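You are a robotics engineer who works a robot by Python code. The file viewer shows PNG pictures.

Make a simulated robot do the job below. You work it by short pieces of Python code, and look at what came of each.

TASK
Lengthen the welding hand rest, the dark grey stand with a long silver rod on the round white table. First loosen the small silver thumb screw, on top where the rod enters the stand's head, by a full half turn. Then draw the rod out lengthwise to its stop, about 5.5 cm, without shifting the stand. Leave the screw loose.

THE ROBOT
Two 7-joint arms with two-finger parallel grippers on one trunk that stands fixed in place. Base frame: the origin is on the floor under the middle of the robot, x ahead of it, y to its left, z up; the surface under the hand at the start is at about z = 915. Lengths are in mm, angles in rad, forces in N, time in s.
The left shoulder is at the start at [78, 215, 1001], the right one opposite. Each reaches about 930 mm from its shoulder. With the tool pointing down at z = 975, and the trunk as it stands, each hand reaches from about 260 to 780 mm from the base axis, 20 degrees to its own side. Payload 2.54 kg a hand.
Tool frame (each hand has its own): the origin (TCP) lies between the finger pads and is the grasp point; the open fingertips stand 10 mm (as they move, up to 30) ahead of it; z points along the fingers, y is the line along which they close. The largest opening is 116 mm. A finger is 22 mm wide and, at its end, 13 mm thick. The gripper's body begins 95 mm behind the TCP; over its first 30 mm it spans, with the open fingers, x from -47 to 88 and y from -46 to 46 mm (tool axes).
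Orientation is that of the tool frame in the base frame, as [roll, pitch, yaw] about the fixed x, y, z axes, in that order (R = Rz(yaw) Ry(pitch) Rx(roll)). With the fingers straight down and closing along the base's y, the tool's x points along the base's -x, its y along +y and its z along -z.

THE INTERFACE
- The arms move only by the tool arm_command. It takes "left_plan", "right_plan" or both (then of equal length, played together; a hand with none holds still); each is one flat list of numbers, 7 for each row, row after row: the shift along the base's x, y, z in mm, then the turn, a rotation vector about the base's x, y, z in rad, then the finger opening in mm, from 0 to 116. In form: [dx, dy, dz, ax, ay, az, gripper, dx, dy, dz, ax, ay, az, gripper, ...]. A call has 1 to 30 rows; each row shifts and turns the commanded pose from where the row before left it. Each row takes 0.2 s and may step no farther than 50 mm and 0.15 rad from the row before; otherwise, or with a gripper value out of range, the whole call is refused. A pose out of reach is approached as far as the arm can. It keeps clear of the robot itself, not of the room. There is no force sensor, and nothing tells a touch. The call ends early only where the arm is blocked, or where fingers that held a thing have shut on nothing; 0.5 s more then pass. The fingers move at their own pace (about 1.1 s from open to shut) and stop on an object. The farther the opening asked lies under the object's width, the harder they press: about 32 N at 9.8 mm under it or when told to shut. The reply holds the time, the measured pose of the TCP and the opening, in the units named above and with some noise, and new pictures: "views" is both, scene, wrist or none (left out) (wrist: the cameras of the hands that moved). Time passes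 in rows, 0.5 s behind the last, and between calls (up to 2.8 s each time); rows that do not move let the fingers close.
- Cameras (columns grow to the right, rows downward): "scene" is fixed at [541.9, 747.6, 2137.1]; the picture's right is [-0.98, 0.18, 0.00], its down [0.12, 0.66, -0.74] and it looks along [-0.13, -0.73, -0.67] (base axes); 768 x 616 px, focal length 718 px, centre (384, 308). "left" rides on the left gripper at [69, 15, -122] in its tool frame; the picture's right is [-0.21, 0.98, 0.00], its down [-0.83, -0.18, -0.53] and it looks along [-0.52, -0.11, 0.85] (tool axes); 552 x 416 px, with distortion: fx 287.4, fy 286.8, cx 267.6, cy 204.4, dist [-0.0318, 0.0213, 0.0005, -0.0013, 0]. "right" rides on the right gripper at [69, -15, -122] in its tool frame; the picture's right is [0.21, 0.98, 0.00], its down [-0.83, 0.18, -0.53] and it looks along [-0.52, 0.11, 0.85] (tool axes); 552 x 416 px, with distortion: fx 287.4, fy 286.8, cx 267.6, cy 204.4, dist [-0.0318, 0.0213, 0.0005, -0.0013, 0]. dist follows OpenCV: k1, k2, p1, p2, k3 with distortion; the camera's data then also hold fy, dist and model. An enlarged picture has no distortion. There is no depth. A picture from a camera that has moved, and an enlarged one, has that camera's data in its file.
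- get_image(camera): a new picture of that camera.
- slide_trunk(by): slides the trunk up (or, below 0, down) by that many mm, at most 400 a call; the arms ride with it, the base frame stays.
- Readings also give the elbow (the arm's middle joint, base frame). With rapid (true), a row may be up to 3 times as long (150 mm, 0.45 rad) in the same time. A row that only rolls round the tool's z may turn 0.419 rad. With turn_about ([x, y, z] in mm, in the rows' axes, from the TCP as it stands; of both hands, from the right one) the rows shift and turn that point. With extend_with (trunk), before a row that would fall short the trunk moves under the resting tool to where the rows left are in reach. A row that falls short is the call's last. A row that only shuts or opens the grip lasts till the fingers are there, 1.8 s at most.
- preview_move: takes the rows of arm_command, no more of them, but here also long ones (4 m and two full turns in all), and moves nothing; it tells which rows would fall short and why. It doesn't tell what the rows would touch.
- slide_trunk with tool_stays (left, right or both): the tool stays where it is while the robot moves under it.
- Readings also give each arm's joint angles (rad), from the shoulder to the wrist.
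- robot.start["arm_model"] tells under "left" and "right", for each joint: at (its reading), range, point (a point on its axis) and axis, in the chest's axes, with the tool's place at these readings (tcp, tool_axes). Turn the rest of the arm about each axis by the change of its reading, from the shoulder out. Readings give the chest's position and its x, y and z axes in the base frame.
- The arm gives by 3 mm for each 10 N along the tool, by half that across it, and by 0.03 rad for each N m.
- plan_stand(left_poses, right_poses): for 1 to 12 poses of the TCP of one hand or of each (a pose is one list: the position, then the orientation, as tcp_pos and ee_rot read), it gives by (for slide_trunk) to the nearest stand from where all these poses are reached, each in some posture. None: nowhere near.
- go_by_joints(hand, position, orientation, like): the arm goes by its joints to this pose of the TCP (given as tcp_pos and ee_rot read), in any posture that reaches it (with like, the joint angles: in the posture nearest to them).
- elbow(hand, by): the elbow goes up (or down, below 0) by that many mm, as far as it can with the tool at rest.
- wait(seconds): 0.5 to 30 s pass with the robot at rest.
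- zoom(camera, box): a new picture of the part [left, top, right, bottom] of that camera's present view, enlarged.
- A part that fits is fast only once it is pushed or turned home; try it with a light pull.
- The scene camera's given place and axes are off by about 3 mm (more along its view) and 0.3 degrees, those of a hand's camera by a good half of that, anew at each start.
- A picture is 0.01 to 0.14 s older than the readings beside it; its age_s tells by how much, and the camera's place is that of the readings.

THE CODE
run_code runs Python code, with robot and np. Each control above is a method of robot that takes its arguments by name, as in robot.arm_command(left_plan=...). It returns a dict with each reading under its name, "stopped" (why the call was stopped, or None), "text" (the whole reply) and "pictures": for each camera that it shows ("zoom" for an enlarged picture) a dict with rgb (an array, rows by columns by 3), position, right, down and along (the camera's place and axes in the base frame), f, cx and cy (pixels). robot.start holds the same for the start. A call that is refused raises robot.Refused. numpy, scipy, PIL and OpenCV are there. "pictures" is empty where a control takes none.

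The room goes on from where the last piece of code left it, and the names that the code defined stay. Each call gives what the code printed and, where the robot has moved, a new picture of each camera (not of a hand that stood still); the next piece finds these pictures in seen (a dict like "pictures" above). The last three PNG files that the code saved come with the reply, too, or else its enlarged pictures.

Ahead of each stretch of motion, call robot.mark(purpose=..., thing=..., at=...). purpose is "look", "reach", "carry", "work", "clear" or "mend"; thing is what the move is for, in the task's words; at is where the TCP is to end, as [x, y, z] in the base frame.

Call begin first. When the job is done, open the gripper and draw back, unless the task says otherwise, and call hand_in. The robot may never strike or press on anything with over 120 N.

Request:
begin()

```text
The code runs in /workdir/runs/start0.
time: 0.0
left_tcp_pos: [356.1, 214.8, 1129.1]
left_ee_rot: [-3.141, -0.001, 3.141]
left_width: 116.1
left_joint angles: [-0.122, 2.389, 0.862, 1.812, -0.585, 1.822, -2.332]
left_elbow: [121.8, 442.1, 1261.8]
right_tcp_pos: [174.6, -505.1, 1125.9]
right_ee_rot: [-3.138, 0.0, -3.141]
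right_width: 115.9
right_joint angles: [2.155, 0.103, 0.81, 1.754, 0.792, 2.007, 0.866]
right_elbow: [357.9, -263.2, 1204.3]
trunk travel left (down, up): [-237.0, 52.0]
chest position: [48.1, 0.4, 1000.4]
chest axes: [[1.0, 0.0, 0.0], [0.0, 1.0, 0.0], [0.0, 0.0, 1.0]]
at 0 s; pictures: scene, right, left
```

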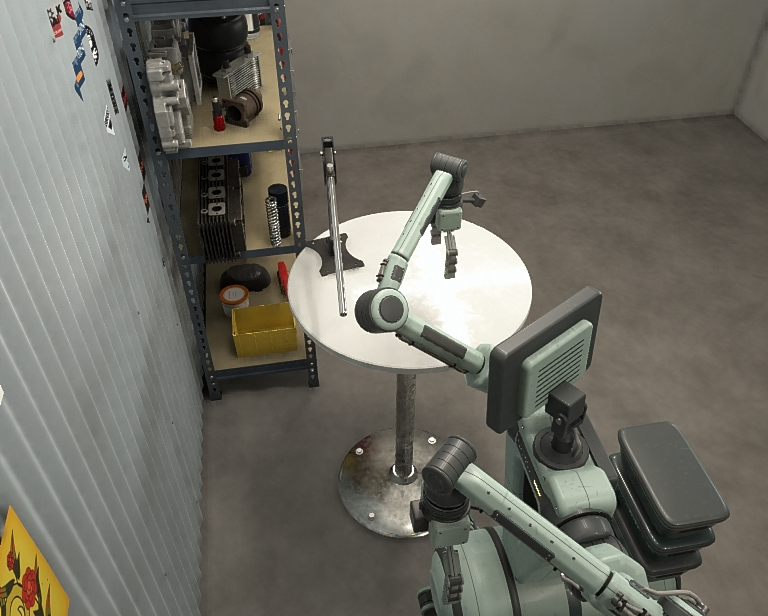

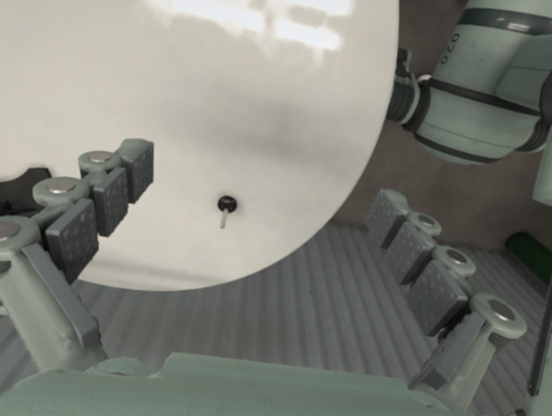

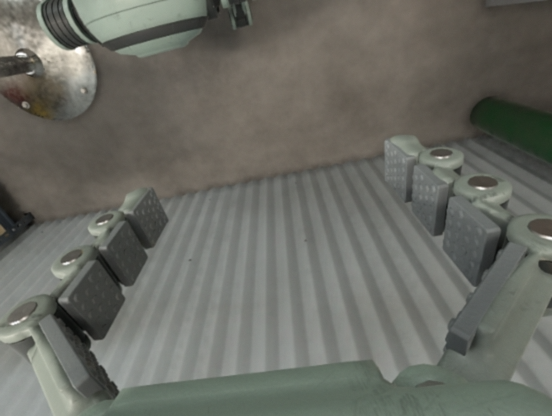

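```python
import json
from PIL import Image
print({k:(v if k not in('pictures',) else None) for k,v in robot.start.items()})
for k,p in robot.start['pictures'].items():
    print(k,{a:b for a,b in p.items() if a!='rgb'})
z1=robot.zoom(camera='scene',box=[270,120,410,330])
z2=robot.zoom(camera='scene',box=[295,125,365,205])
z3=robot.zoom(camera='scene',box=[290,215,390,325])
for z in (z1,z2,z3): print({a:(b if a!='rgb' else b.shape) for a,b in z['pictures']['zoom'].items()})
```

```text
{'stopped': None, 'text': 'time: 0.0\nleft_tcp_pos: [356.1, 214.8, 1129.1]\nleft_ee_rot: [-3.141, -0.001, 3.141]\nleft_width: 116.1\nleft_joint angles: [-0.122, 2.389, 0.862, 1.812, -0.585, 1.822, -2.332]\nleft_elbow: [121.8, 442.1, 1261.8]\nright_tcp_pos: [174.6, -505.1, 1125.9]\nright_ee_rot: [-3.138, 0.0, -3.141]\nright_width: 115.9\nright_joint angles: [2.155, 0.103, 0.81, 1.754, 0.792, 2.007, 0.866]\nright_elbow: [357.9, -263.2, 1204.3]\ntrunk travel left (down, up): [-237.0, 52.0]\nchest position: [48.1, 0.4, 1000.4]\nchest axes: [[1.0, 0.0, 0.0], [0.0, 1.0, 0.0], [0.0, 0.0, 1.0]]', 'time': 0.0, 'left_tcp_pos': [356.1, 214.8, 1129.1], 'left_ee_rot': [-3.141, -0.001, 3.141], 'left_width': 116.1, 'left_joint angles': [-0.122, 2.389, 0.862, 1.812, -0.585, 1.822, -2.332], 'left_elbow': [121.8, 442.1, 1261.8], 'right_tcp_pos': [174.6, -505.1, 1125.9], 'right_ee_rot': [-3.138, 0.0, -3.141], 'right_width': 115.9, 'right_joint angles': [2.155, 0.103, 0.81, 1.754, 0.792, 2.007, 0.866], 'right_elbow': [357.9, -263.2, 1204.3], 'trunk travel left (down, up)': [-237.0, 52.0], 'chest position': [48.1, 0.4, 1000.4], 'chest axes': [[1.0, 0.0, 0.0], [0.0, 1.0, 0.0], [0.0, 0.0, 1.0]], 'pictures': None, 'arm_model': {'left': {'at': [-0.12287, 2.38953, 0.86149, 1.81235, -0.58486, 1.82177, -2.33141], 'range':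 [[-1.15192, 2.96706], [-0.40143, 2.56563], [-2.56563, 2.56563], [0.03491, 2.51327], [-2.86234, 2.86234], [-2.00713, 2.00713], [-3.00197, 3.00197]], 'point': [[30.0, 150.6, 0.0], [30.0, 215.0, 0.0], [39.4, 286.7, 76.1], [75.5, 443.0, 262.4], [153.3, 377.3, 305.6], [307.8, 215.1, 363.1], [307.8, 215.1, 308.1]], 'axis': [[0.0, -1.0, 0.0], [0.9925, 0.0, -0.1226], [-0.0895, -0.6832, -0.7247], [0.6986, 0.4756, -0.5346], [-0.6679, 0.7015, -0.2487], [0.7242, 0.6896, 0.0001], [-0.0003, 0.0002, 1.0]], 'slides': [False, False, False, False, False, False, False], 'tcp': [307.8, 215.1, 128.1], 'tool_axes': [[-1.0, -0.0003, -0.0003], [-0.0003, 1.0, -0.0002], [0.0003, -0.0002, -1.0]]}, 'right': {'at': [2.15548, 0.1028, 0.81018, 1.75493, 0.79168, 2.00643, 0.86551], 'range': [[-1.15192, 2.96706], [-0.40143, 2.56563], [-2.56563, 2.56563], [0.03491, 2.51327], [-2.86234, 2.86234], [-2.00713, 2.00713], [-3.00197, 3.00197]], 'point': [[30.0, -150.6, 0.0], [30.0, -215.0, 0.0], [117.1, -225.8, 57.6], [311.5, -265.4, 202.8], [262.3, -345.0, 261.7], [126.6, -504.5, 359.8], [126.6, -504.6, 304.8]], 'axis': [[0.0, -1.0, 0.0], [0.5519, 0.0, -0.8339], [0.8295, -0.1027, 0.549], [0.3407, -0.6858, -0.6431], [-0.5869, -0.6896, 0.4244], [0.762, -0.6476, 0.0016], [-0.0005, -0.003, -1.0]], 'slides': [False, False, False, False, False, False, False], 'tcp': [126.5, -505.2, 124.8], 'tool_axes': [[-1.0, -0.001, 0.0005], [-0.001, 1.0, -0.003], [-0.0005, -0.003, -1.0]]}}}
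scene {'position': array([ 541.9,  747.6, 2137.1]), 'right': array([-0.9836,  0.1805,  0.    ]), 'down': array([ 0.1211,  0.6597, -0.7417]), 'along': array([-0.1339, -0.7295, -0.6707]), 'f': 717.6, 'cx': 384.0, 'cy': 308.0, 'age_s': 0.031}
right {'position': array([ 105.9, -519.5, 1246.5]), 'right': array([-0.2159,  0.9764, -0.0026]), 'down': array([0.825 , 0.1839, 0.5344]), 'along': array([ 0.5223,  0.1131, -0.8453]), 'f': 287.4, 'cx': 267.6, 'cy': 204.4, 'fy': 286.8, 'dist': array([-0.0318,  0.0213,  0.0005, -0.0013,  0.    ]), 'model': 'radial', 'age_s': 0.044}
left {'position': array([ 286.4,  229.9, 1251.3]), 'right': array([2.141e-01, 9.768e-01, 9.000e-04]), 'down': array([ 0.8254, -0.1814,  0.5347]), 'along': array([ 0.5224, -0.1137, -0.8451]), 'f': 287.4, 'cx': 267.6, 'cy': 204.4, 'fy': 286.8, 'dist': array([-0.0318,  0.0213,  0.0005, -0.0013,  0.    ]), 'model': 'radial', 'age_s': 0.015}
{'position': array([ 541.9,  747.6, 2137.1]), 'right': array([-0.9836,  0.1805,  0.    ]), 'down': array([ 0.1211,  0.6597, -0.7417]), 'along': array([-0.1339, -0.7295, -0.6707]), 'f': 2105.0, 'cx': 513.1, 'cy': 551.5, 'age_s': 0.031, 'rgb': (616, 768, 3)}
{'position': array([ 541.9,  747.6, 2137.1]), 'right': array([-0.9836,  0.1805,  0.    ]), 'down': array([ 0.1211,  0.6597, -0.7417]), 'along': array([-0.1339, -0.7295, -0.6707]), 'f': 5525.7, 'cx': 799.8, 'cy': 1409.1, 'age_s': 0.031, 'rgb': (616, 768, 3)}
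{'position': array([ 541.9,  747.6, 2137.1]), 'right': array([-0.9836,  0.1805,  0.    ]), 'down': array([ 0.1211,  0.6597, -0.7417]), 'along': array([-0.1339, -0.7295, -0.6707]), 'f': 4018.7, 'cx': 630.4, 'cy': 520.8, 'age_s': 0.031, 'rgb': (616, 768, 3)}
at 0 s; pictures: 002_zoom.png, 003_zoom.png, 004_zoom.png
```

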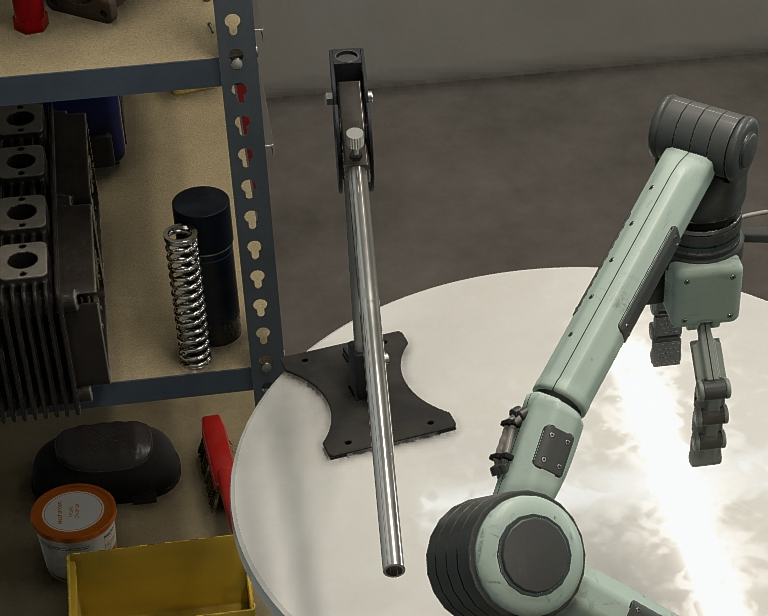

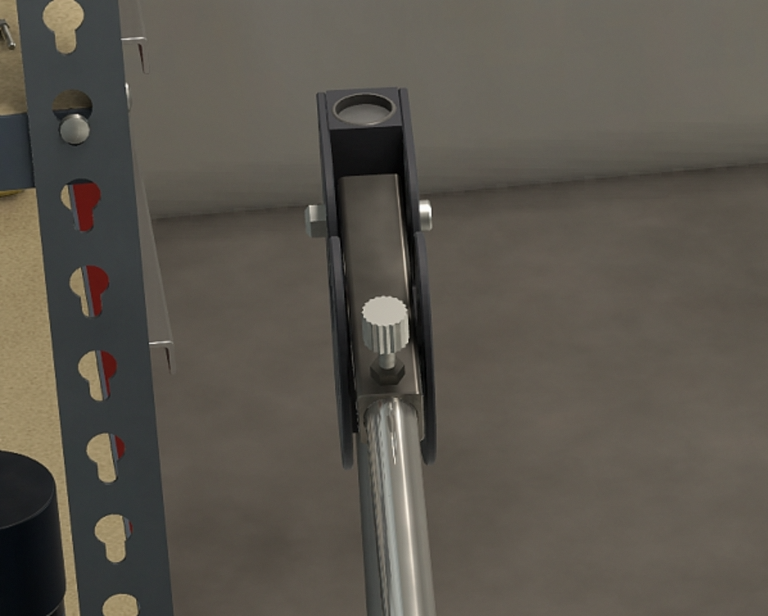

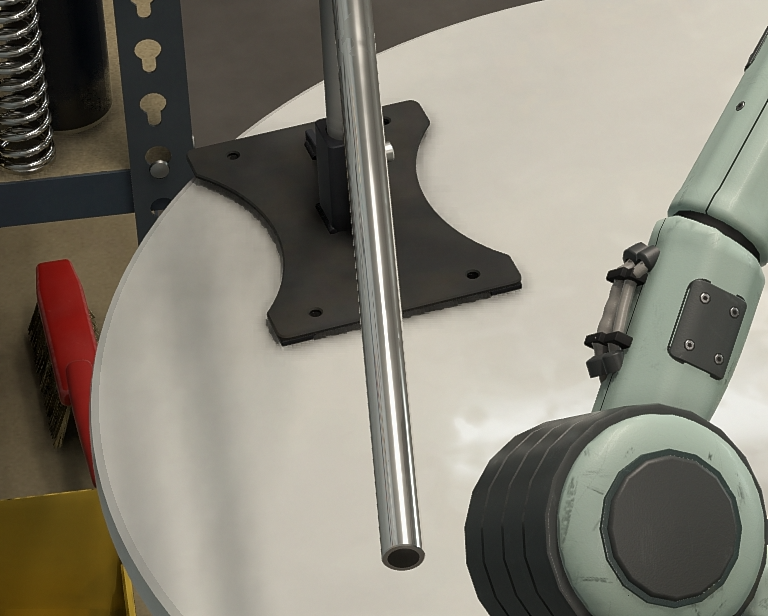

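```python
import cv2
from scipy.spatial.transform import Rotation as Rot
np.set_printoptions(precision=3,suppress=True)
def ray(p,u,v):
    if 'dist' in p and p.get('dist') is not None:
        K=np.array([[p['f'],0,p['cx']],[0,p['fy'],p['cy']],[0,0,1]])
        x,y=cv2.undistortPoints(np.array([[[u,v]]],float),K,np.array(p['dist'],float))[0,0]
    else:
        x=(u-p['cx'])/p['f'];y=(v-p['cy'])/p['f']
    d=np.array(p['along'])+x*np.array(p['right'])+y*np.array(p['down'])
    return np.array(p['position'],float),d/np.linalg.norm(d)
def atz(p,u,v,z):
    o,d=ray(p,u,v);return o+d*(z-o[2])/d[2]
def proj(p,X):
    X=np.array(X,float)-p['position']
    c=np.array([X@p['right'],X@p['down'],X@p['along']])
    if 'dist' in p and p.get('dist') is not None:
        K=np.array([[p['f'],0,p['cx']],[0,p['fy'],p['cy']],[0,0,1]])
        return cv2.projectPoints(c[None],np.zeros(3),np.zeros(3),K,np.array(p['dist'],float))[0][0,0]
    return np.array([p['cx']+p['f']*c[0]/c[2],p['cy']+p['f']*c[1]/c[2]])
def tri(rays):
    A=np.zeros((3,3));b=np.zeros(3)
    for o,d in rays:
        M=np.eye(3)-np.outer(d,d);A+=M;b+=M@o
    X=np.linalg.solve(A,b)
    return X,[float(np.linalg.norm(np.cross(X-o,d))) for o,d in rays]
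S=robot.start['pictures']['scene'];R0=robot.start['pictures']['right']
Z1,Z2,Z3=[z['pictures']['zoom'] for z in (z1,z2,z3)]
for n,(u,v) in dict(c1=(190,155),c2=(422,103),c3=(520,283),c4=(280,343),h1=(233,156),h3=(473,274),h4=(316,313),h2=(387,121),col=(335,230)).items():
    print(n,atz(Z3,u,v,920))
for uv in [(288,285),(410,211),(532,285),(410,369),(330,348),(500,235)]:
    print('table',atz(S,*uv,915))
for z in (1100,1150,1200,1250,1300):
    print(z,'screw',atz(Z2,385,311,z),'tip',atz(Z3,403,557,z),'entry',atz(Z2,391,415,z))
print(atz(R0,227,204,925),atz(R0,48,170,920))
zr=robot.zoom(camera='right',box=[0,120,160,260])
```

```text
c1 [ 466.974 -885.45   920.   ]
c2 [ 346.121 -907.99   920.   ]
c3 [ 320.455 -754.322  920.   ]
c4 [ 439.829 -730.023  920.   ]
h1 [ 445.829 -880.724  920.   ]
h3 [ 341.735 -765.299  920.   ]
h4 [ 420.236 -749.328  920.   ]
h2 [ 365.784 -895.957  920.   ]
col [ 403.11  -811.683  920.   ]
table [ 530.195 -716.045  915.   ]
table [ 143.618 -992.293  915.   ]
table [-101.601 -600.105  915.   ]
table [ 276.671 -363.13   915.   ]
table [ 450.706 -464.66   915.   ]
table [ -84.741 -828.009  915.   ]
1100 screw [ 375.17  -984.813 1100.   ] tip [ 423.777 -375.836 1100.   ] entry [ 381.84  -915.454 1100.   ]
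1150 screw [ 383.208 -901.291 1150.   ] tip [ 429.472 -321.673 1150.   ] entry [ 389.557 -835.276 1150.   ]
1200 screw [ 391.247 -817.769 1200.   ] tip [ 435.167 -267.511 1200.   ] entry [ 397.274 -755.098 1200.   ]
1250 screw [ 399.285 -734.247 1250.   ] tip [ 440.862 -213.349 1250.   ] entry [ 404.99  -674.919 1250.   ]
1300 screw [ 407.323 -650.725 1300.   ] tip [ 446.557 -159.186 1300.   ] entry [ 412.707 -594.741 1300.   ]
[ 315.616 -529.043  925.   ] [ 317.481 -757.397  920.   ]
at 0 s; pictures: 005_zoom.png
```

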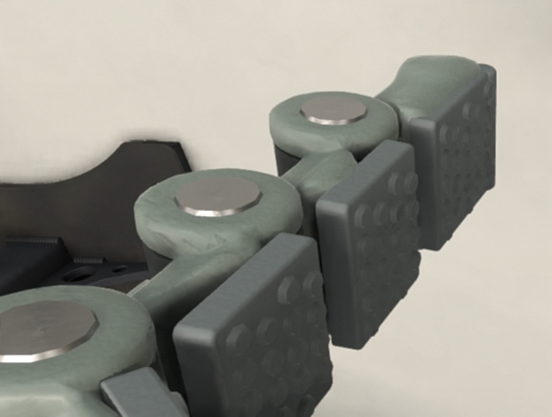

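```python
z4=robot.zoom(camera='scene',box=[305,130,355,190])
z5=robot.zoom(camera='scene',box=[300,222,370,282])
z6=robot.zoom(camera='scene',box=[320,282,365,322])
Z4,Z5,Z6=[z['pictures']['zoom'] for z in (z4,z5,z6)]
print(Z4['f'],Z5['f'],Z6['f'])
print('shelf',atz(S,313,386,0),atz(S,213,399,0),'wall',atz(S,203,420,0),atz(S,200,600,0))
```

```text
7367.6 7367.6 11051.3
shelf [  475.286 -1174.267     0.   ] [  865.622 -1177.394     0.   ] wall [  903.564 -1078.641     0.   ] [ 910.165 -367.293    0.   ]
at 0 s; pictures: 006_zoom.png, 007_zoom.png, 008_zoom.png
```

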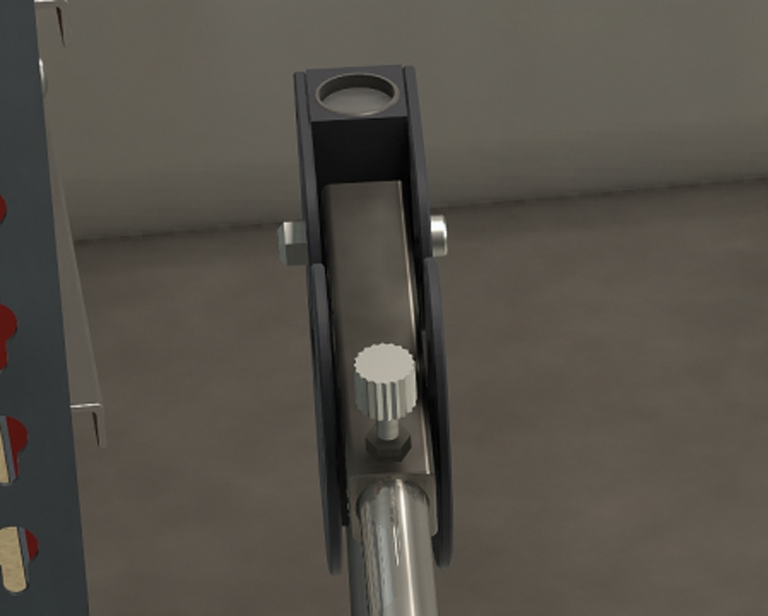

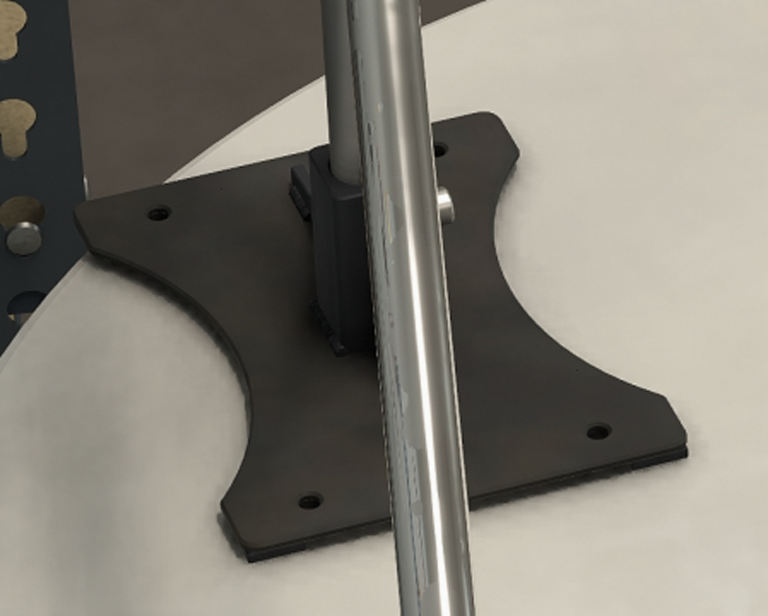

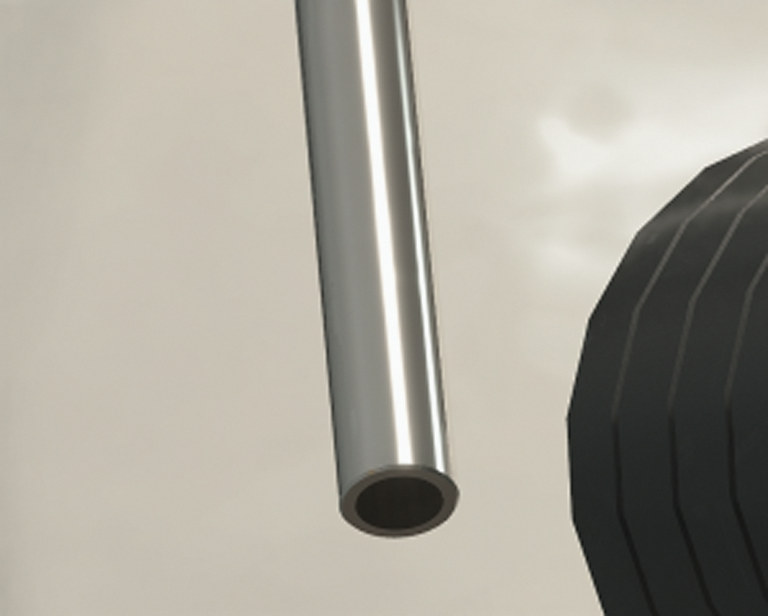

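```python
def aty(p,u,v,y):
    o,d=ray(p,u,v);return o+d*(y-o[1])/d[1]
top=aty(Z4,358,94,-824);print('top',top)
dep=lambda X:(X-S['position'])@S['along']
print('col dia',83/Z4['f']*dep(top),'block w',96/Z4['f']*dep(top))
for uv in [(307,69),(402,66),(408,117),(312,122)]: print(atz(Z4,*uv,top[2]))
# ellipse ratios -> tilt
def ell(p,c,a,b):
    d=lambda u,v:ray(p,u,v)[1]
    A=np.linalg.norm(d(c[0]+a/2,c[1])-d(c[0]-a/2,c[1]));B=np.linalg.norm(d(c[0],c[1]+b/2)-d(c[0],c[1]-b/2))
    return np.degrees(np.arcsin(B/A)),np.degrees(np.arcsin(-d(*c)[2]))
print('top',ell(Z4,(358,94),83,43))
print('screw',ell(Z4,(385,363),61,39))
print('tip',ell(Z6,(399,502),119,72))
for y in (-780,-760,-740,-720,-700):
    X=aty(Z4,385,363,y);E=aty(Z4,394,505,y)
    print(y,X,61/Z4['f']*dep(X),E,72/Z4['f']*dep(E))
for y in (-450,-400,-350,-300):
    X=aty(Z6,399,502,y);print(X,119/Z6['f']*dep(X))
```

```text
top [ 393.457 -824.    1269.623]
col dia 19.694147100632772 block w 22.778772550129474
[ 403.942 -838.141 1269.623]
[ 381.471 -835.492 1269.623]
[ 383.188 -810.985 1269.623]
[ 405.771 -812.723 1269.623]
top (np.float64(30.387883999434646), np.float64(28.789897839948345))
screw (np.float64(38.96337898051227), np.float64(30.787515633623666))
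tip (np.float64(37.298427841772174), np.float64(42.56564990619689))
-780 [ 394.956 -780.    1222.717] 14.467061615040569 [ 394.757 -780.    1183.629] 17.332338100022426
-760 [ 396.88  -760.    1234.689] 14.277652586302148 [ 396.684 -760.    1196.112] 17.10541563209859
-740 [ 398.803 -740.    1246.66 ] 14.088243557563727 [ 398.61  -740.    1208.595] 16.87849316417476
-720 [ 400.727 -720.    1258.632] 13.898834528825306 [ 400.537 -720.    1221.079] 16.651570696250925
-700 [ 402.651 -700.    1270.603] 13.709425500086889 [ 402.463 -700.    1233.562] 16.42464822832709
[ 415.811 -450.    1031.095] 17.576869424553944
[ 421.075 -400.    1077.271] 16.843032190729883
[ 426.34  -350.    1123.447] 16.109194956905817
[ 431.604 -300.    1169.623] 15.375357723081757
at 0 s; pictures: none, as the robot has not moved
```

```python
from scipy.optimize import least_squares
AM=robot.start['arm_model']
def fk(hand,q,chest=(48.1,0.4,1000.4),allp=False):
    m=AM[hand];R=np.eye(3);t=np.zeros(3);P=[]
    for i in range(7):
        p=np.array(m['point'][i]);a=np.array(m['axis'][i]);a=a/np.linalg.norm(a)
        P.append(R@p+t+chest)
        Ri=Rot.from_rotvec(a*(q[i]-m['at'][i])).as_matrix()
        t=R@(p-Ri@p)+t;R=R@Ri
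    T=R@np.array(m['tcp'])+t+chest
    Rt=R@np.array(m['tool_axes']).T
    return (T,Rt,np.array(P)) if allp else (T,Rt)
def ik(hand,T,Rt,q0,chest=(48.1,0.4,1000.4),w=0.5):
    rg=np.array(AM[hand]['range']);q0=np.clip(q0,rg[:,0]+1e-3,rg[:,1]-1e-3)
    def f(q):
        a,b=fk(hand,q,chest)
        return np.r_[a-T,300*Rot.from_matrix(b@Rt.T).as_rotvec(),w*(q-q0)]
    r=least_squares(f,q0,bounds=(rg[:,0],rg[:,1]))
    return r.x,np.linalg.norm(r.fun[:6])
def unit(v): v=np.array(v,float);return v/np.linalg.norm(v)
def frame(azd,tiltd):
    az,t=np.radians(azd),np.radians(tiltd)
    u=np.array([np.cos(az)*np.cos(t),np.sin(az)*np.cos(t),-np.sin(t)])
    n=np.array([np.cos(az)*np.sin(t),np.sin(az)*np.sin(t),np.cos(t)])
    return u,np.cross(n,u),n
U,V,N=frame(86,10);K=np.array([398,-746,1237.])
def gripR(phi,al,cam=+1):
    # phi: azimuth of wrist about the screw axis from rod direction; cam=+1 camera on the lower/outer side
    phi,al=np.radians(phi),np.radians(al)
    r=np.cos(phi)*U+np.sin(phi)*V
    z=-(np.cos(al)*N+np.sin(al)*r);x=cam*(np.cos(al)*r-np.sin(al)*N)
    return np.c_[x,np.cross(z,x),z]
qR=np.array(robot.start['right_joint angles']);qL=np.array(robot.start['left_joint angles'])
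for ch in (1000.4,1052):
  for al in (0,15,25,35,45,55):
    ok=[];q=qR
    for phi in list(range(40,161,10))+list(range(30,-81,-10)):
        if phi==30:q=qR
        Rt=gripR(phi,al);q,e=ik('right',K-20*Rt[:,2],Rt,q,(48.1,0.4,ch))
        if e<1: ok.append(phi)
    print(ch,al,sorted(ok))
za=robot.zoom(camera='scene',box=[410,185,500,290])
zb=robot.zoom(camera='scene',box=[390,480,500,616])
zc=robot.zoom(camera='right',box=[350,170,552,400])
```

```text
1000.4 0 []
1000.4 15 []
1000.4 25 [20, 30, 40, 50, 60, 70, 80]
1000.4 35 [20, 30, 40, 50, 60, 70, 80, 90]
1000.4 45 [10, 20, 30, 40, 50, 60, 70, 80, 90, 100]
1000.4 55 [10, 20, 30, 40, 50, 60, 70, 80, 90, 100]
1052 0 []
1052 15 [30, 40, 50, 60, 70, 80]
1052 25 [20, 30, 40, 50, 60, 70, 80, 90, 100]
1052 35 [10, 20, 30, 40, 50, 60, 70, 80, 90, 100, 110]
1052 45 [10, 20, 30, 40, 50, 60, 70, 80, 90, 100, 110]
1052 55 [10, 20, 30, 40, 50, 60, 70, 80, 90, 100, 110]
at 0 s; pictures: 009_zoom.png, 010_zoom.png, 011_zoom.png
```

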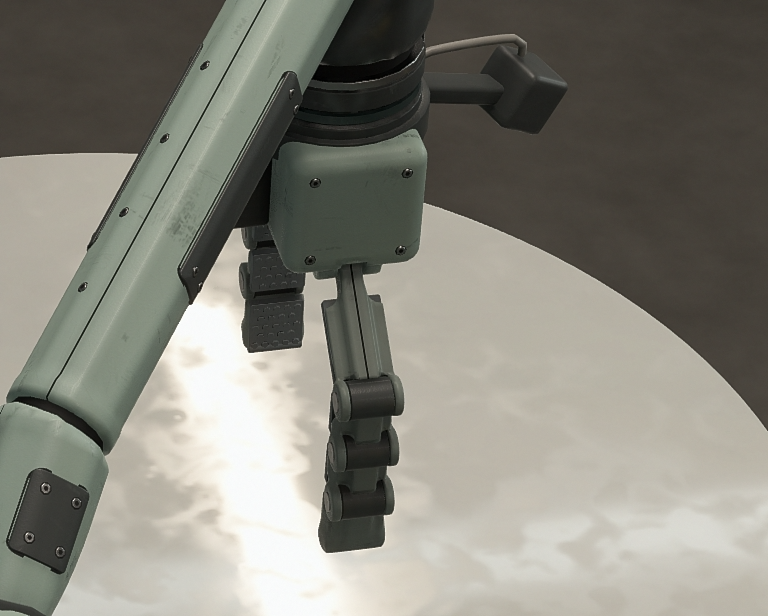

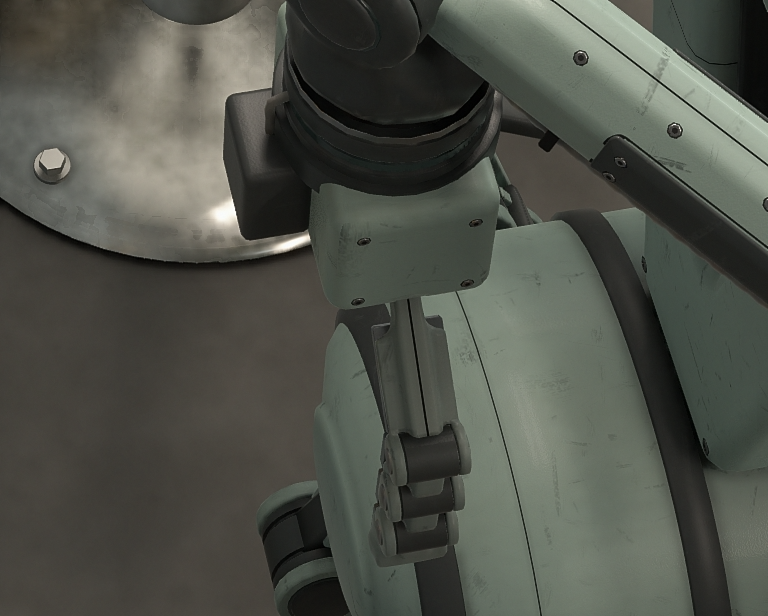

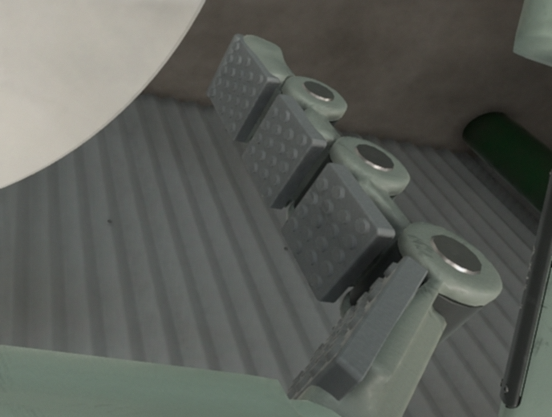

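```python
CH=(48.1,0.4,1052)
for cam in (1,-1):
  for al in (35,50,65):
    q=qR.copy()
    if cam<0:q[6]-=3.14
    for phi in (50,20,10,0,-10,-20,50,90,110,120,130):
        Rt=gripR(phi,al,cam);q,e=ik('right',K-20*Rt[:,2],Rt,q,CH)
        P=fk('right',q,CH,True)[2]
        print(cam,al,phi,round(e,1),q.round(2),P[3].round(),round(np.linalg.norm(P[5]-P[1])))
def rpy(R): return Rot.from_matrix(R).as_euler('xyz')
Rt=gripR(50,0)
print(robot.plan_stand(right_poses=[list(K-20*Rt[:,2])+list(rpy(Rt))])['text'])
```

```text
1 35 50 0.0 [2.25 0.22 1.09 1.23 1.5  1.48 2.21] [ 335. -309. 1272.] 586
1 35 20 0.0 [2.07 0.17 0.98 1.24 1.42 1.41 2.78] [ 373. -292. 1225.] 584
1 35 10 0.0 [2.02 0.19 0.94 1.19 1.37 1.43 3.  ] [ 380. -296. 1211.] 593
1 35 0 37.6 [1.86 0.26 0.73 1.29 1.57 1.56 3.  ] [ 395. -318. 1161.] 575
1 35 -10 79.2 [1.81 0.26 0.7  1.38 1.57 1.57 3.  ] [ 400. -317. 1146.] 558
1 35 -20 121.4 [1.76 0.28 0.66 1.44 1.57 1.6  3.  ] [ 402. -322. 1131.] 544
1 35 50 0.0 [2.05 0.36 0.8  1.23 1.85 1.73 2.23] [ 358. -353. 1212.] 586
1 35 90 0.0 [2.31 0.57 0.85 0.83 1.92 1.94 1.74] [ 281. -418. 1254.] 647
1 35 110 0.5 [2.65 0.84 0.82 0.12 1.9  1.95 1.79] [ 171. -485. 1255.] 691
1 35 120 19.2 [2.65 0.85 0.93 0.12 1.8  2.   1.65] [ 171. -488. 1251.] 691
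1 35 130 37.9 [2.7  0.84 1.69 0.12 1.01 2.01 1.51] [ 173. -489. 1248.] 691
1 50 50 0.0 [2.23 0.11 1.16 1.54 1.73 1.3  1.96] [ 346. -272. 1271.] 524
1 50 20 0.0 [1.97 0.03 1.02 1.55 1.58 1.13 2.61] [ 397. -242. 1196.] 521
1 50 10 0.0 [1.89 0.05 0.97 1.49 1.48 1.14 2.88] [ 406. -247. 1172.] 535
1 50 0 22.6 [1.74 0.14 0.79 1.48 1.57 1.28 3.  ] [ 415. -278. 1123.] 536
1 50 -10 67.2 [1.7  0.15 0.76 1.54 1.57 1.3  3.  ] [ 417. -281. 1110.] 524
1 50 -20 111.8 [1.66 0.18 0.71 1.58 1.57 1.34 3.  ] [ 418. -290. 1096.] 514
1 50 50 0.0 [1.96 0.28 0.87 1.54 2.05 1.61 2.06] [ 381. -326. 1190.] 524
1 50 90 0.0 [2.26 0.56 0.92 1.08 2.11 1.95 1.62] [ 294. -414. 1244.] 613
1 50 110 0.0 [2.5  0.76 0.95 0.55 2.03 2.01 1.58] [ 213. -468. 1253.] 675
1 50 120 11.9 [2.71 0.94 0.96 0.12 1.97 1.99 1.67] [ 150. -506. 1233.] 691
1 50 130 37.0 [2.77 0.93 1.83 0.12 1.06 2.01 1.56] [ 153. -508. 1229.] 691
1 65 50 0.0 [2.24 0.05 1.25 1.77 2.04 1.2  1.67] [ 347. -251. 1274.] 469
1 65 20 0.0 [ 1.95 -0.11  1.17  1.78  1.82  0.78  2.35] [ 400. -195. 1190.] 466
1 65 10 0.0 [ 1.84 -0.1   1.09  1.71  1.61  0.75  2.73] [ 413. -198. 1153.] 483
1 65 0 13.1 [1.65 0.01 0.9  1.65 1.57 0.93 3.  ] [ 426. -233. 1091.] 498
1 65 -10 59.3 [1.61 0.03 0.87 1.68 1.57 0.94 3.  ] [ 427. -239. 1079.] 489
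1 65 -20 105.4 [1.57 0.06 0.82 1.71 1.57 0.99 3.  ] [ 427. -251. 1065.] 483
1 65 50 0.0 [1.87 0.24 0.95 1.77 2.33 1.54 1.91] [ 396. -312. 1164.] 469
1 65 90 0.0 [2.18 0.58 0.99 1.25 2.38 2.01 1.56] [ 303. -422. 1224.] 583
1 65 110 0.0 [2.52 0.75 1.14 0.73 2.07 2.01 1.47] [ 213. -467. 1254.] 659
1 65 120 4.0 [2.74 1.02 1.1  0.12 2.05 1.97 1.67] [ 135. -523. 1209.] 691
1 65 130 33.8 [2.8  1.03 1.88 0.12 1.24 2.01 1.6 ] [ 139. -524. 1205.] 691
-1 35 50 0.0 [ 2.25  0.22  1.09  1.23  1.5   1.48 -0.94] [ 335. -309. 1272.] 586
-1 35 20 0.0 [ 2.07  0.17  0.98  1.24  1.42  1.41 -0.36] [ 373. -292. 1225.] 584
-1 35 10 0.0 [ 2.02  0.19  0.94  1.19  1.37  1.43 -0.14] [ 380. -296. 1211.] 593
-1 35 0 0.0 [1.99 0.21 0.89 1.12 1.32 1.47 0.08] [ 382. -304. 1201.] 606
-1 35 -10 0.0 [1.98 0.26 0.85 1.01 1.27 1.53 0.31] [ 381. -318. 1196.] 623
-1 35 -20 0.0 [1.98 0.31 0.82 0.87 1.22 1.61 0.54] [ 374. -335. 1196.] 642
-1 35 50 0.0 [ 2.19  0.26  1.    1.23  1.61  1.55 -0.94] [ 344. -320. 1254.] 586
-1 35 90 0.0 [ 2.43  0.5   1.08  0.83  1.62  1.81 -1.42] [ 266. -399. 1284.] 647
-1 35 110 0.6 [ 2.67  0.83  1.08  0.12  1.62  1.93 -1.35] [ 171. -485. 1255.] 691
-1 35 120 19.3 [ 2.67  0.84  1.2   0.12  1.51  1.98 -1.5 ] [ 171. -488. 1251.] 691
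-1 35 130 38.0 [ 2.7   0.84  1.69  0.12  1.01  2.01 -1.63] [ 173. -489. 1248.] 691
-1 50 50 0.0 [ 2.23  0.11  1.16  1.54  1.73  1.3  -1.18] [ 346. -272. 1271.] 524
-1 50 20 0.0 [ 1.97  0.03  1.02  1.55  1.58  1.13 -0.53] [ 397. -242. 1196.] 521
-1 50 10 0.0 [ 1.89  0.05  0.97  1.49  1.48  1.14 -0.26] [ 406. -247. 1172.] 535
-1 50 0 0.0 [1.83 0.08 0.91 1.4  1.38 1.19 0.  ] [ 411. -259. 1152.] 554
-1 50 -10 0.0 [1.79 0.14 0.85 1.28 1.28 1.27 0.26] [ 411. -277. 1140.] 578
-1 50 -20 0.0 [1.79 0.2  0.8  1.12 1.19 1.39 0.5 ] [ 407. -300. 1138.] 606
-1 50 50 0.0 [ 2.02  0.23  0.93  1.54  1.97  1.54 -1.11] [ 376. -311. 1209.] 524
-1 50 90 0.0 [ 2.31  0.53  0.99  1.08  2.    1.9  -1.55] [ 288. -405. 1259.] 613
-1 50 110 0.0 [ 2.51  0.76  0.98  0.55  2.    2.   -1.57] [ 212. -467. 1255.] 675
-1 50 120 12.0 [ 2.71  0.93  1.02  0.12  1.91  1.98 -1.48] [ 150. -506. 1233.] 691
-1 50 130 37.1 [ 2.77  0.93  1.83  0.12  1.07  2.01 -1.59] [ 153. -508. 1229.] 691
-1 65 50 0.0 [ 2.24  0.05  1.25  1.77  2.04  1.2  -1.48] [ 347. -251. 1274.] 469
-1 65 20 0.0 [ 1.95 -0.11  1.17  1.78  1.82  0.78 -0.79] [ 400. -195. 1190.] 466
-1 65 10 0.0 [ 1.84 -0.1   1.09  1.71  1.61  0.75 -0.41] [ 413. -198. 1153.] 483
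-1 65 0 0.0 [ 1.72 -0.04  0.99  1.61  1.4   0.84 -0.03] [ 423. -216. 1115.] 508
-1 65 -10 0.0 [1.65 0.03 0.9  1.47 1.24 0.97 0.29] [ 425. -242. 1091.] 539
-1 65 -20 0.0 [1.62 0.12 0.82 1.3  1.11 1.14 0.54] [ 423. -272. 1083.] 574
-1 65 50 0.0 [ 1.81  0.29  0.9   1.77  2.4   1.6  -1.17] [ 397. -328. 1141.] 469
-1 65 90 0.0 [ 2.18  0.59  0.99  1.25  2.38  2.01 -1.58] [ 303. -422. 1224.] 583
-1 65 110 0.0 [ 2.52  0.75  1.14  0.73  2.07  2.01 -1.67] [ 213. -467. 1254.] 659
-1 65 120 4.1 [ 2.74  1.02  1.1   0.12  2.05  1.97 -1.47] [ 135. -523. 1209.] 691
-1 65 130 33.9 [ 2.8   1.03  1.87  0.12  1.24  2.01 -1.54] [ 139. -524. 1205.] 691
by: None
at 0 s; pictures: scene
```

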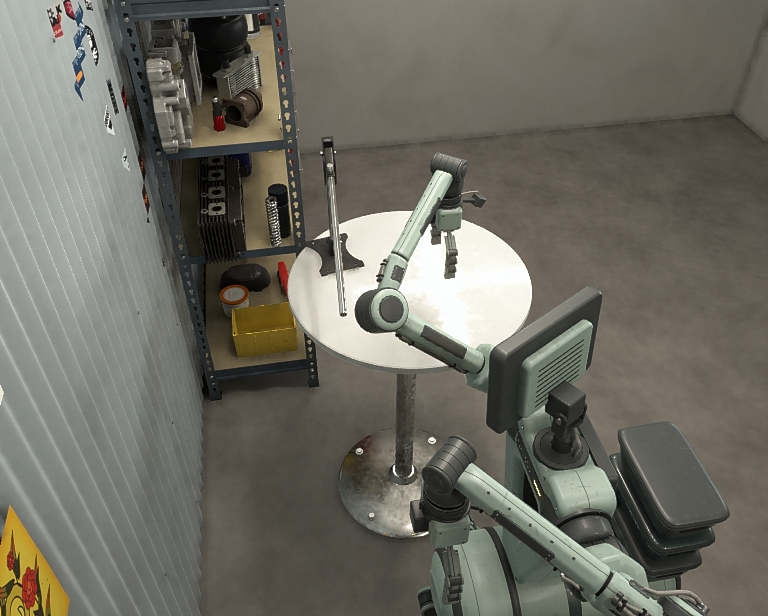

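```python
def Rof(e): return Rot.from_euler('xyz',e).as_matrix()
last=robot.start
cmd={h:[np.array(last[h+'_tcp_pos']),Rof(last[h+'_ee_rot']),116.] for h in ('left','right')}
def slerp(A,B,s): return Rot.from_rotvec(s*Rot.from_matrix(B@A.T).as_rotvec()).as_matrix()@A
def rows_of(hand,poses):
    p,R,g=cmd[hand];out=[]
    for (p2,R2,g2) in poses:
        out+=list(p2-p)+list(Rot.from_matrix(R2@R.T).as_rotvec())+[float(g2)];p,R=p2,R2
    return [float(x) for x in out]
def ease(n):
    w=np.ones(n)
    if n>=6: w[[0,-1]]=0.4;w[[1,-2]]=0.8
    elif n>=3: w[[0,-1]]=0.6
    return np.cumsum(w)/w.sum()
def show(r):
    for k in ('time','stopped'):print(k,r[k])
    for h in ('right','left'):
        print(h,r[h+'_tcp_pos'],r[h+'_ee_rot'],'w',r[h+'_width'],'q',r[h+'_joint angles'],'elb',r[h+'_elbow'])
        print('   err',np.array(r[h+'_tcp_pos'])-cmd[h][0],Rot.from_matrix(Rof(r[h+'_ee_rot'])@cmd[h][1].T).as_rotvec())
    print('chest',r['chest position'])
def run(left=None,right=None,**kw):
    global last
    a={}
    if left:a['left_plan']=rows_of('left',left)
    if right:a['right_plan']=rows_of('right',right)
    last=robot.arm_command(**a,**kw)
    if left:cmd['left']=list(left[-1])
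    if right:cmd['right']=list(right[-1])
    show(last);return last
CAMT={}
for h in ('left','right'):
    p=robot.start['pictures'][h];T,R,_=cmd[h]
    CAMT[h]=dict(position=R.T@(p['position']-T),**{k:R.T@p[k] for k in('right','down','along')})
def vcam(h,T,R):
    p=dict(robot.start['pictures'][h]);p['position']=T+R@CAMT[h]['position']
    for k in('right','down','along'):p[k]=R@CAMT[h][k]
    return p
Rg=gripR(-15,30,-1);Rs=cmd['right'][1]
print(Rot.from_matrix(Rg@Rs.T).magnitude(),K-80*Rg[:,2])
for T in ([250,-610,1235],[270,-630,1250],[290,-650,1260]):
  for s in (0.4,0.55,0.7):
    R=slerp(Rs,Rg,s);c=vcam('right',np.array(T,float),R)
    q,e=ik('right',np.array(T,float),R,qR,CH)
    print(T,s,c['position'].round(),proj(c,K).round(),proj(c,top).round(),proj(c,[410,-580,1176]).round(),q.round(2),round(e,1),fk('right',q,CH,True)[2][3].round())
```

```text
1.3852292128474637 [ 411.821 -696.763 1298.52 ]
[250, -610, 1235] 0.4 [ 218. -624. 1370.] [-100.  235.] [-637.  109.] [177. 339.] [2.18 0.16 0.91 1.3  0.91 1.89 0.77] 0.0 [ 351. -287. 1259.]
[250, -610, 1235] 0.55 [ 232. -619. 1373.] [-135.  170.] [-797. -113.] [138. 340.] [2.15 0.1  0.91 1.39 0.89 1.78 0.58] 0.0 [ 362. -264. 1251.]
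[250, -610, 1235] 0.7 [ 245. -611. 1374.] [-152.   94.] [-817. -358.] [ 97. 334.] [2.12 0.03 0.92 1.48 0.9  1.66 0.39] 0.0 [ 370. -240. 1244.]
[270, -630, 1250] 0.4 [ 238. -644. 1385.] [-20. 222.] [-323.  119.] [214. 326.] [2.22 0.22 0.92 1.14 0.94 1.93 0.86] 0.0 [ 339. -307. 1267.]
[270, -630, 1250] 0.55 [ 252. -639. 1388.] [-40. 174.] [-357.   -6.] [180. 333.] [2.18 0.16 0.92 1.23 0.92 1.82 0.66] 0.0 [ 352. -285. 1259.]
[270, -630, 1250] 0.7 [ 265. -631. 1389.] [-47. 120.] [-332. -129.] [143. 334.] [2.15 0.09 0.93 1.34 0.91 1.7  0.47] 0.0 [ 363. -260. 1251.]
[290, -650, 1260] 0.4 [ 258. -664. 1395.] [ 39. 214.] [-182.  120.] [247. 318.] [2.27 0.29 0.94 0.97 0.97 1.97 0.96] 0.0 [ 325. -329. 1273.]
[290, -650, 1260] 0.55 [ 272. -659. 1398.] [ 26. 178.] [-185.   32.] [216. 330.] [2.21 0.22 0.94 1.08 0.94 1.85 0.75] 0.0 [ 342. -306. 1265.]
[290, -650, 1260] 0.7 [ 285. -651. 1399.] [ 22. 138.] [-155.  -50.] [182. 338.] [2.17 0.15 0.94 1.19 0.93 1.73 0.54] 0.0 [ 355. -281. 1256.]
at 0 s; pictures: none, as the robot has not moved
```

```python
def swing_twist(A,B):
    ax=np.cross(A[:,2],B[:,2]);sw=unit(ax)*np.arccos(np.clip(A[:,2]@B[:,2],-1,1))
    M=Rot.from_rotvec(sw).as_matrix()@A
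    tw=Rot.from_matrix(M.T@B).as_rotvec()[2]
    return sw,tw
def st(A,sw,tw,a,b): return Rot.from_rotvec(a*sw).as_matrix()@A@Rot.from_rotvec([0,0,b*tw]).as_matrix()
sw,tw=swing_twist(Rs,Rg);print(sw,tw)
for T in ([280,-650,1255],[290,-670,1260],[300,-680,1265]):
  for a,b in ((0.4,0.2),(0.5,0.3),(0.6,0.3),(0.6,0.4)):
    R=st(Rs,sw,tw,a,b);c=vcam('right',np.array(T,float),R)
    q,e=ik('right',np.array(T,float),R,qR,CH)
    print(T,a,b,c['position'].round(),proj(c,K).round(),proj(c,top).round(),proj(c,[410,-580,1176]).round(),q.round(2),round(e,1),fk('right',q,CH,True)[2][3].round())
c=vcam('right',np.zeros(3),np.eye(3))
print([proj(c,[11,y,28]).round() for y in(-33,-20,20,33)])
```

```text
[-0.664  0.187 -0.001] -1.2265267767880927
[280, -650, 1255] 0.4 0.2 [ 226. -647. 1384.] [ 81. 252.] [-76. 210.] [286. 317.] [2.26 0.26 0.91 1.1  1.04 1.92 1.13] 0.0 [ 329. -319. 1274.]
[280, -650, 1255] 0.5 0.3 [ 233. -646. 1386.] [ 68. 232.] [-88. 167.] [267. 327.] [2.23 0.22 0.91 1.17 1.03 1.85 0.99] 0.0 [ 339. -305. 1268.]
[280, -650, 1255] 0.6 0.3 [ 236. -637. 1387.] [ 75. 231.] [-65. 164.] [269. 337.] [2.19 0.18 0.89 1.23 1.04 1.79 0.97] 0.0 [ 349. -294. 1260.]
[280, -650, 1255] 0.6 0.4 [ 241. -644. 1389.] [ 57. 211.] [-94. 123.] [246. 336.] [2.2  0.18 0.91 1.23 1.03 1.78 0.85] 0.0 [ 348. -291. 1262.]
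[290, -670, 1260] 0.4 0.2 [ 236. -667. 1389.] [113. 252.] [-35. 210.] [311. 317.] [2.3  0.31 0.93 0.97 1.05 1.92 1.2 ] 0.0 [ 316. -338. 1278.]
[290, -670, 1260] 0.5 0.3 [ 243. -666. 1391.] [101. 237.] [-44. 173.] [292. 330.] [2.26 0.27 0.93 1.05 1.05 1.86 1.05] 0.0 [ 327. -323. 1273.]
[290, -670, 1260] 0.6 0.3 [ 246. -657. 1392.] [106. 237.] [-27. 170.] [294. 341.] [2.22 0.23 0.91 1.12 1.05 1.79 1.03] 0.0 [ 339. -311. 1265.]
[290, -670, 1260] 0.6 0.4 [ 251. -664. 1394.] [ 91. 220.] [-48. 135.] [271. 342.] [2.23 0.23 0.93 1.12 1.04 1.79 0.91] 0.0 [ 338. -309. 1267.]
[300, -680, 1265] 0.4 0.2 [ 246. -677. 1394.] [133. 245.] [-10. 202.] [326. 311.] [2.32 0.35 0.95 0.87 1.06 1.94 1.26] 0.0 [ 306. -349. 1282.]
[300, -680, 1265] 0.5 0.3 [ 253. -676. 1396.] [123. 232.] [-16. 168.] [308. 326.] [2.28 0.3  0.94 0.96 1.05 1.87 1.11] 0.0 [ 319. -334. 1276.]
[300, -680, 1265] 0.6 0.3 [ 256. -667. 1397.] [127. 233.] [ -2. 166.] [311. 338.] [2.24 0.26 0.92 1.03 1.06 1.8  1.08] 0.0 [ 332. -321. 1268.]
[300, -680, 1265] 0.6 0.4 [ 261. -674. 1399.] [113. 219.] [-18. 134.] [288. 340.] [2.25 0.26 0.94 1.03 1.04 1.8  0.96] 0.0 [ 331. -320. 1270.]
[array([211., 139.]), array([235., 144.]), array([306., 159.]), array([328., 163.])]
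at 0 s; pictures: none, as the robot has not moved
```

```python
via=np.array([290,-672,1260.])
robot.mark(purpose='reach',thing='small silver thumb screw',at=[float(x) for x in K-20*Rg[:,2]])
last=robot.slide_trunk(by=50)
dz=last['chest position'][2]-1000.4
for h in cmd: cmd[h][0]=cmd[h][0]+[0,0,dz]
show(last)
p0=cmd['right'][0].copy()
poses=[(p0+(via-p0)*s,st(Rs,sw,tw,0.45*s,0.2*s),max(40,116-76*s*1.5)) for s in ease(7)]
print(robot.preview_move(right_plan=rows_of('right',poses))['text'])
run(right=poses)
```

```text
time 1.2
stopped None
right [175.3, -505.2, 1174.5] [-3.138, -0.002, -3.141] w 115.9 q [2.155, 0.103, 0.81, 1.754, 0.792, 2.007, 0.864] elb [360.2, -264.9, 1253.2]
   err [ 0.7 -0.1 -1.1] [-0.     0.002  0.   ]
left [356.8, 213.9, 1177.8] [-3.141, -0.001, 3.141] w 116.1 q [-0.124, 2.389, 0.862, 1.812, -0.585, 1.822, -2.332] elb [124.8, 442.6, 1313.7]
   err [ 0.7 -0.9 -1. ] [0. 0. 0.]
chest [48.2, -0.1, 1050.1]
every row is in reach
time 3.1
stopped None
right [289.6, -670.7, 1258.4] [-2.869, -0.15, -2.917] w 39.8 q [2.381, 0.234, 1.119, 1.009, 0.862, 1.792, 1.26] elb [302.9, -315.2, 1297.7]
   err [-0.4  1.3 -1.6] [ 0.003 -0.003 -0.   ]
left [356.6, 213.9, 1178.3] [-3.141, -0.001, 3.141] w 116.1 q [-0.122, 2.389, 0.86, 1.812, -0.585, 1.82, -2.332] elb [124.8, 442.6, 1313.7]
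   err [ 0.5 -0.9 -0.5] [0. 0. 0.]
chest [48.1, 0.4, 1050.4]
at 3 s; pictures: scene, right, left
```

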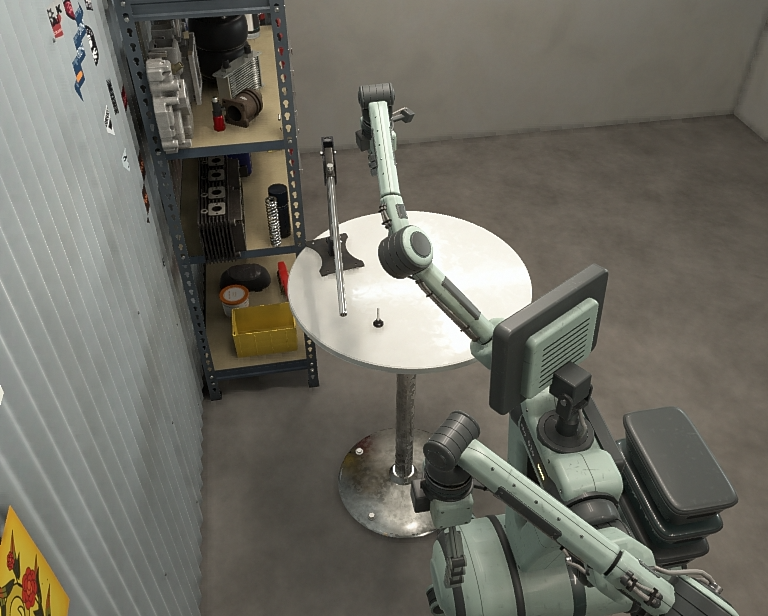

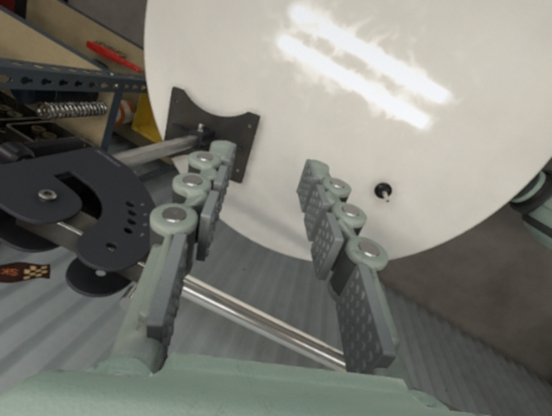

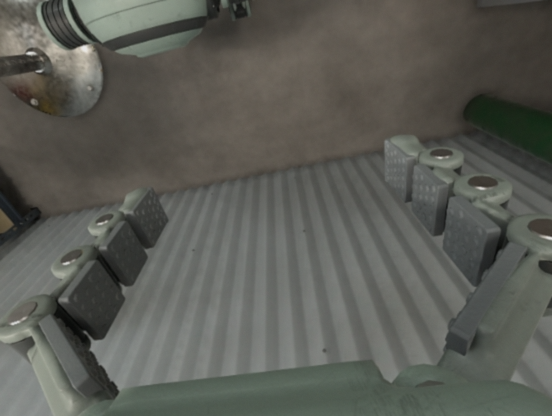

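```python
R1=seen['right'];S1=seen['scene'];st1=last
A1=robot.zoom(camera='right',box=[0,130,220,330])['pictures']['zoom']
A2=robot.zoom(camera='right',box=[90,240,200,330])['pictures']['zoom']
A3=robot.zoom(camera='right',box=[170,250,360,390])['pictures']['zoom']
print({k:v for k,v in A1.items() if k!='rgb'})
```

```text
{'position': array([ 238. , -663.9, 1388. ]), 'right': array([-0.457,  0.859, -0.23 ]), 'down': array([0.791, 0.511, 0.336]), 'along': array([ 0.406, -0.028, -0.913]), 'f': 592.8, 'cx': 599.2, 'cy': 155.3, 'age_s': 0.018}
at 3 s; pictures: 018_zoom.png, 019_zoom.png, 020_zoom.png
```

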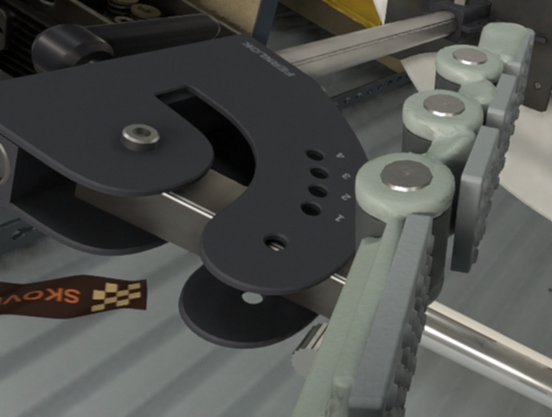

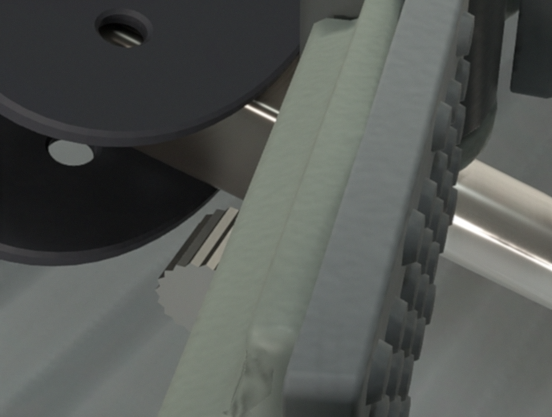

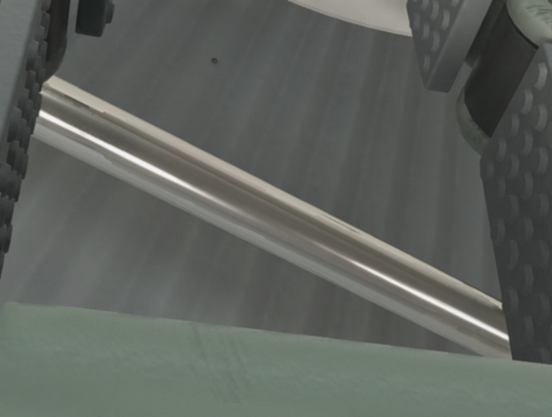

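```python
print('screw top',tri([ray(Z4,385,363),ray(A2,203,303)]))
print('bolt',tri([ray(Z4,446,235),ray(A1,141,133)]))
# rod line: planes from both cameras
def plane(p,a,b):
    o,d1=ray(p,*a);_,d2=ray(p,*b);n=unit(np.cross(d1,d2));return n,n@o
n1,_=plane(A3,(56,78),(501,304));n2,_=plane(A3,(36,137),(481,356))
nm=unit(n1+n2);print('ang width',np.linalg.norm(n1-n2))
def hit(r,n,c): o,d=r;return o+d*(c-n@o)/(n@d)
E=hit(ray(Z4,394,508),nm,nm@A3['position']);Tp=hit(ray(Z6,399,502),nm,nm@A3['position'])
u=unit(Tp-E);print(E,Tp,u,np.linalg.norm(Tp-E),np.degrees(np.arcsin(u[2])),np.degrees(np.arctan2(u[1],u[0])))
print('dia',np.linalg.norm(n1-n2)*np.linalg.norm(np.cross(E-A3['position'],u)),119/Z6['f']*dep(Tp))
U,V,N=frame(np.degrees(np.arctan2(u[1],u[0])),-np.degrees(np.arcsin(u[2])))
KT=tri([ray(Z4,385,363),ray(A2,203,303)])[0]
F=np.c_[U,V,N]
print('E rel',F.T@(E-KT))
for uv in [(203,245),(212,268),(235,286),(265,293),(300,289),(330,274),(352,255)]:
    X=hit(ray(A1,*uv),V,V@KT+12);print('near plate',F.T@(X-KT))
for uv in [(180,303),(195,330),(245,348),(290,340),(318,318)]:
    X=hit(ray(A1,*uv),V,V@KT-14);print('far plate',F.T@(X-KT))
A4=robot.zoom(camera='right',box=[185,125,365,260])['pictures']['zoom']
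Z7=robot.zoom(camera='scene',box=[315,120,415,200])['pictures']['zoom']
A5=robot.zoom(camera='right',box=[150,75,290,190])['pictures']['zoom']
```

```text
screw top (array([ 401.805, -711.224, 1264.405]), [0.49382557671271937, 0.49382557671204824])
bolt (array([ 377.069, -799.428, 1244.733]), [0.605899785972533, 0.6058997859724906])
ang width 0.06477925515599345
[ 401.776 -707.546 1228.058] [ 430.054 -314.718 1156.031] [ 0.071  0.981 -0.18 ] 400.3772909967588 -10.363820847172533 85.88258799011965
dia 15.09548912753081 15.591364409163022
E rel [ 10.145   0.293 -35.095]
near plate [-46.142  12.    -11.411]
near plate [-39.119  12.     -5.346]
near plate [-30.597  12.     -3.177]
near plate [-22.776  12.     -5.568]
near plate [-15.61   12.    -12.633]
near plate [-11.256  12.    -23.558]
near plate [ -9.394  12.    -35.774]
far plate [-46.397 -14.    -10.414]
far plate [-36.989 -14.     -4.166]
far plate [-21.707 -14.     -5.793]
far plate [-12.072 -14.    -15.377]
far plate [ -8.988 -14.    -28.264]
at 3 s; pictures: 021_zoom.png, 022_zoom.png, 023_zoom.png
```

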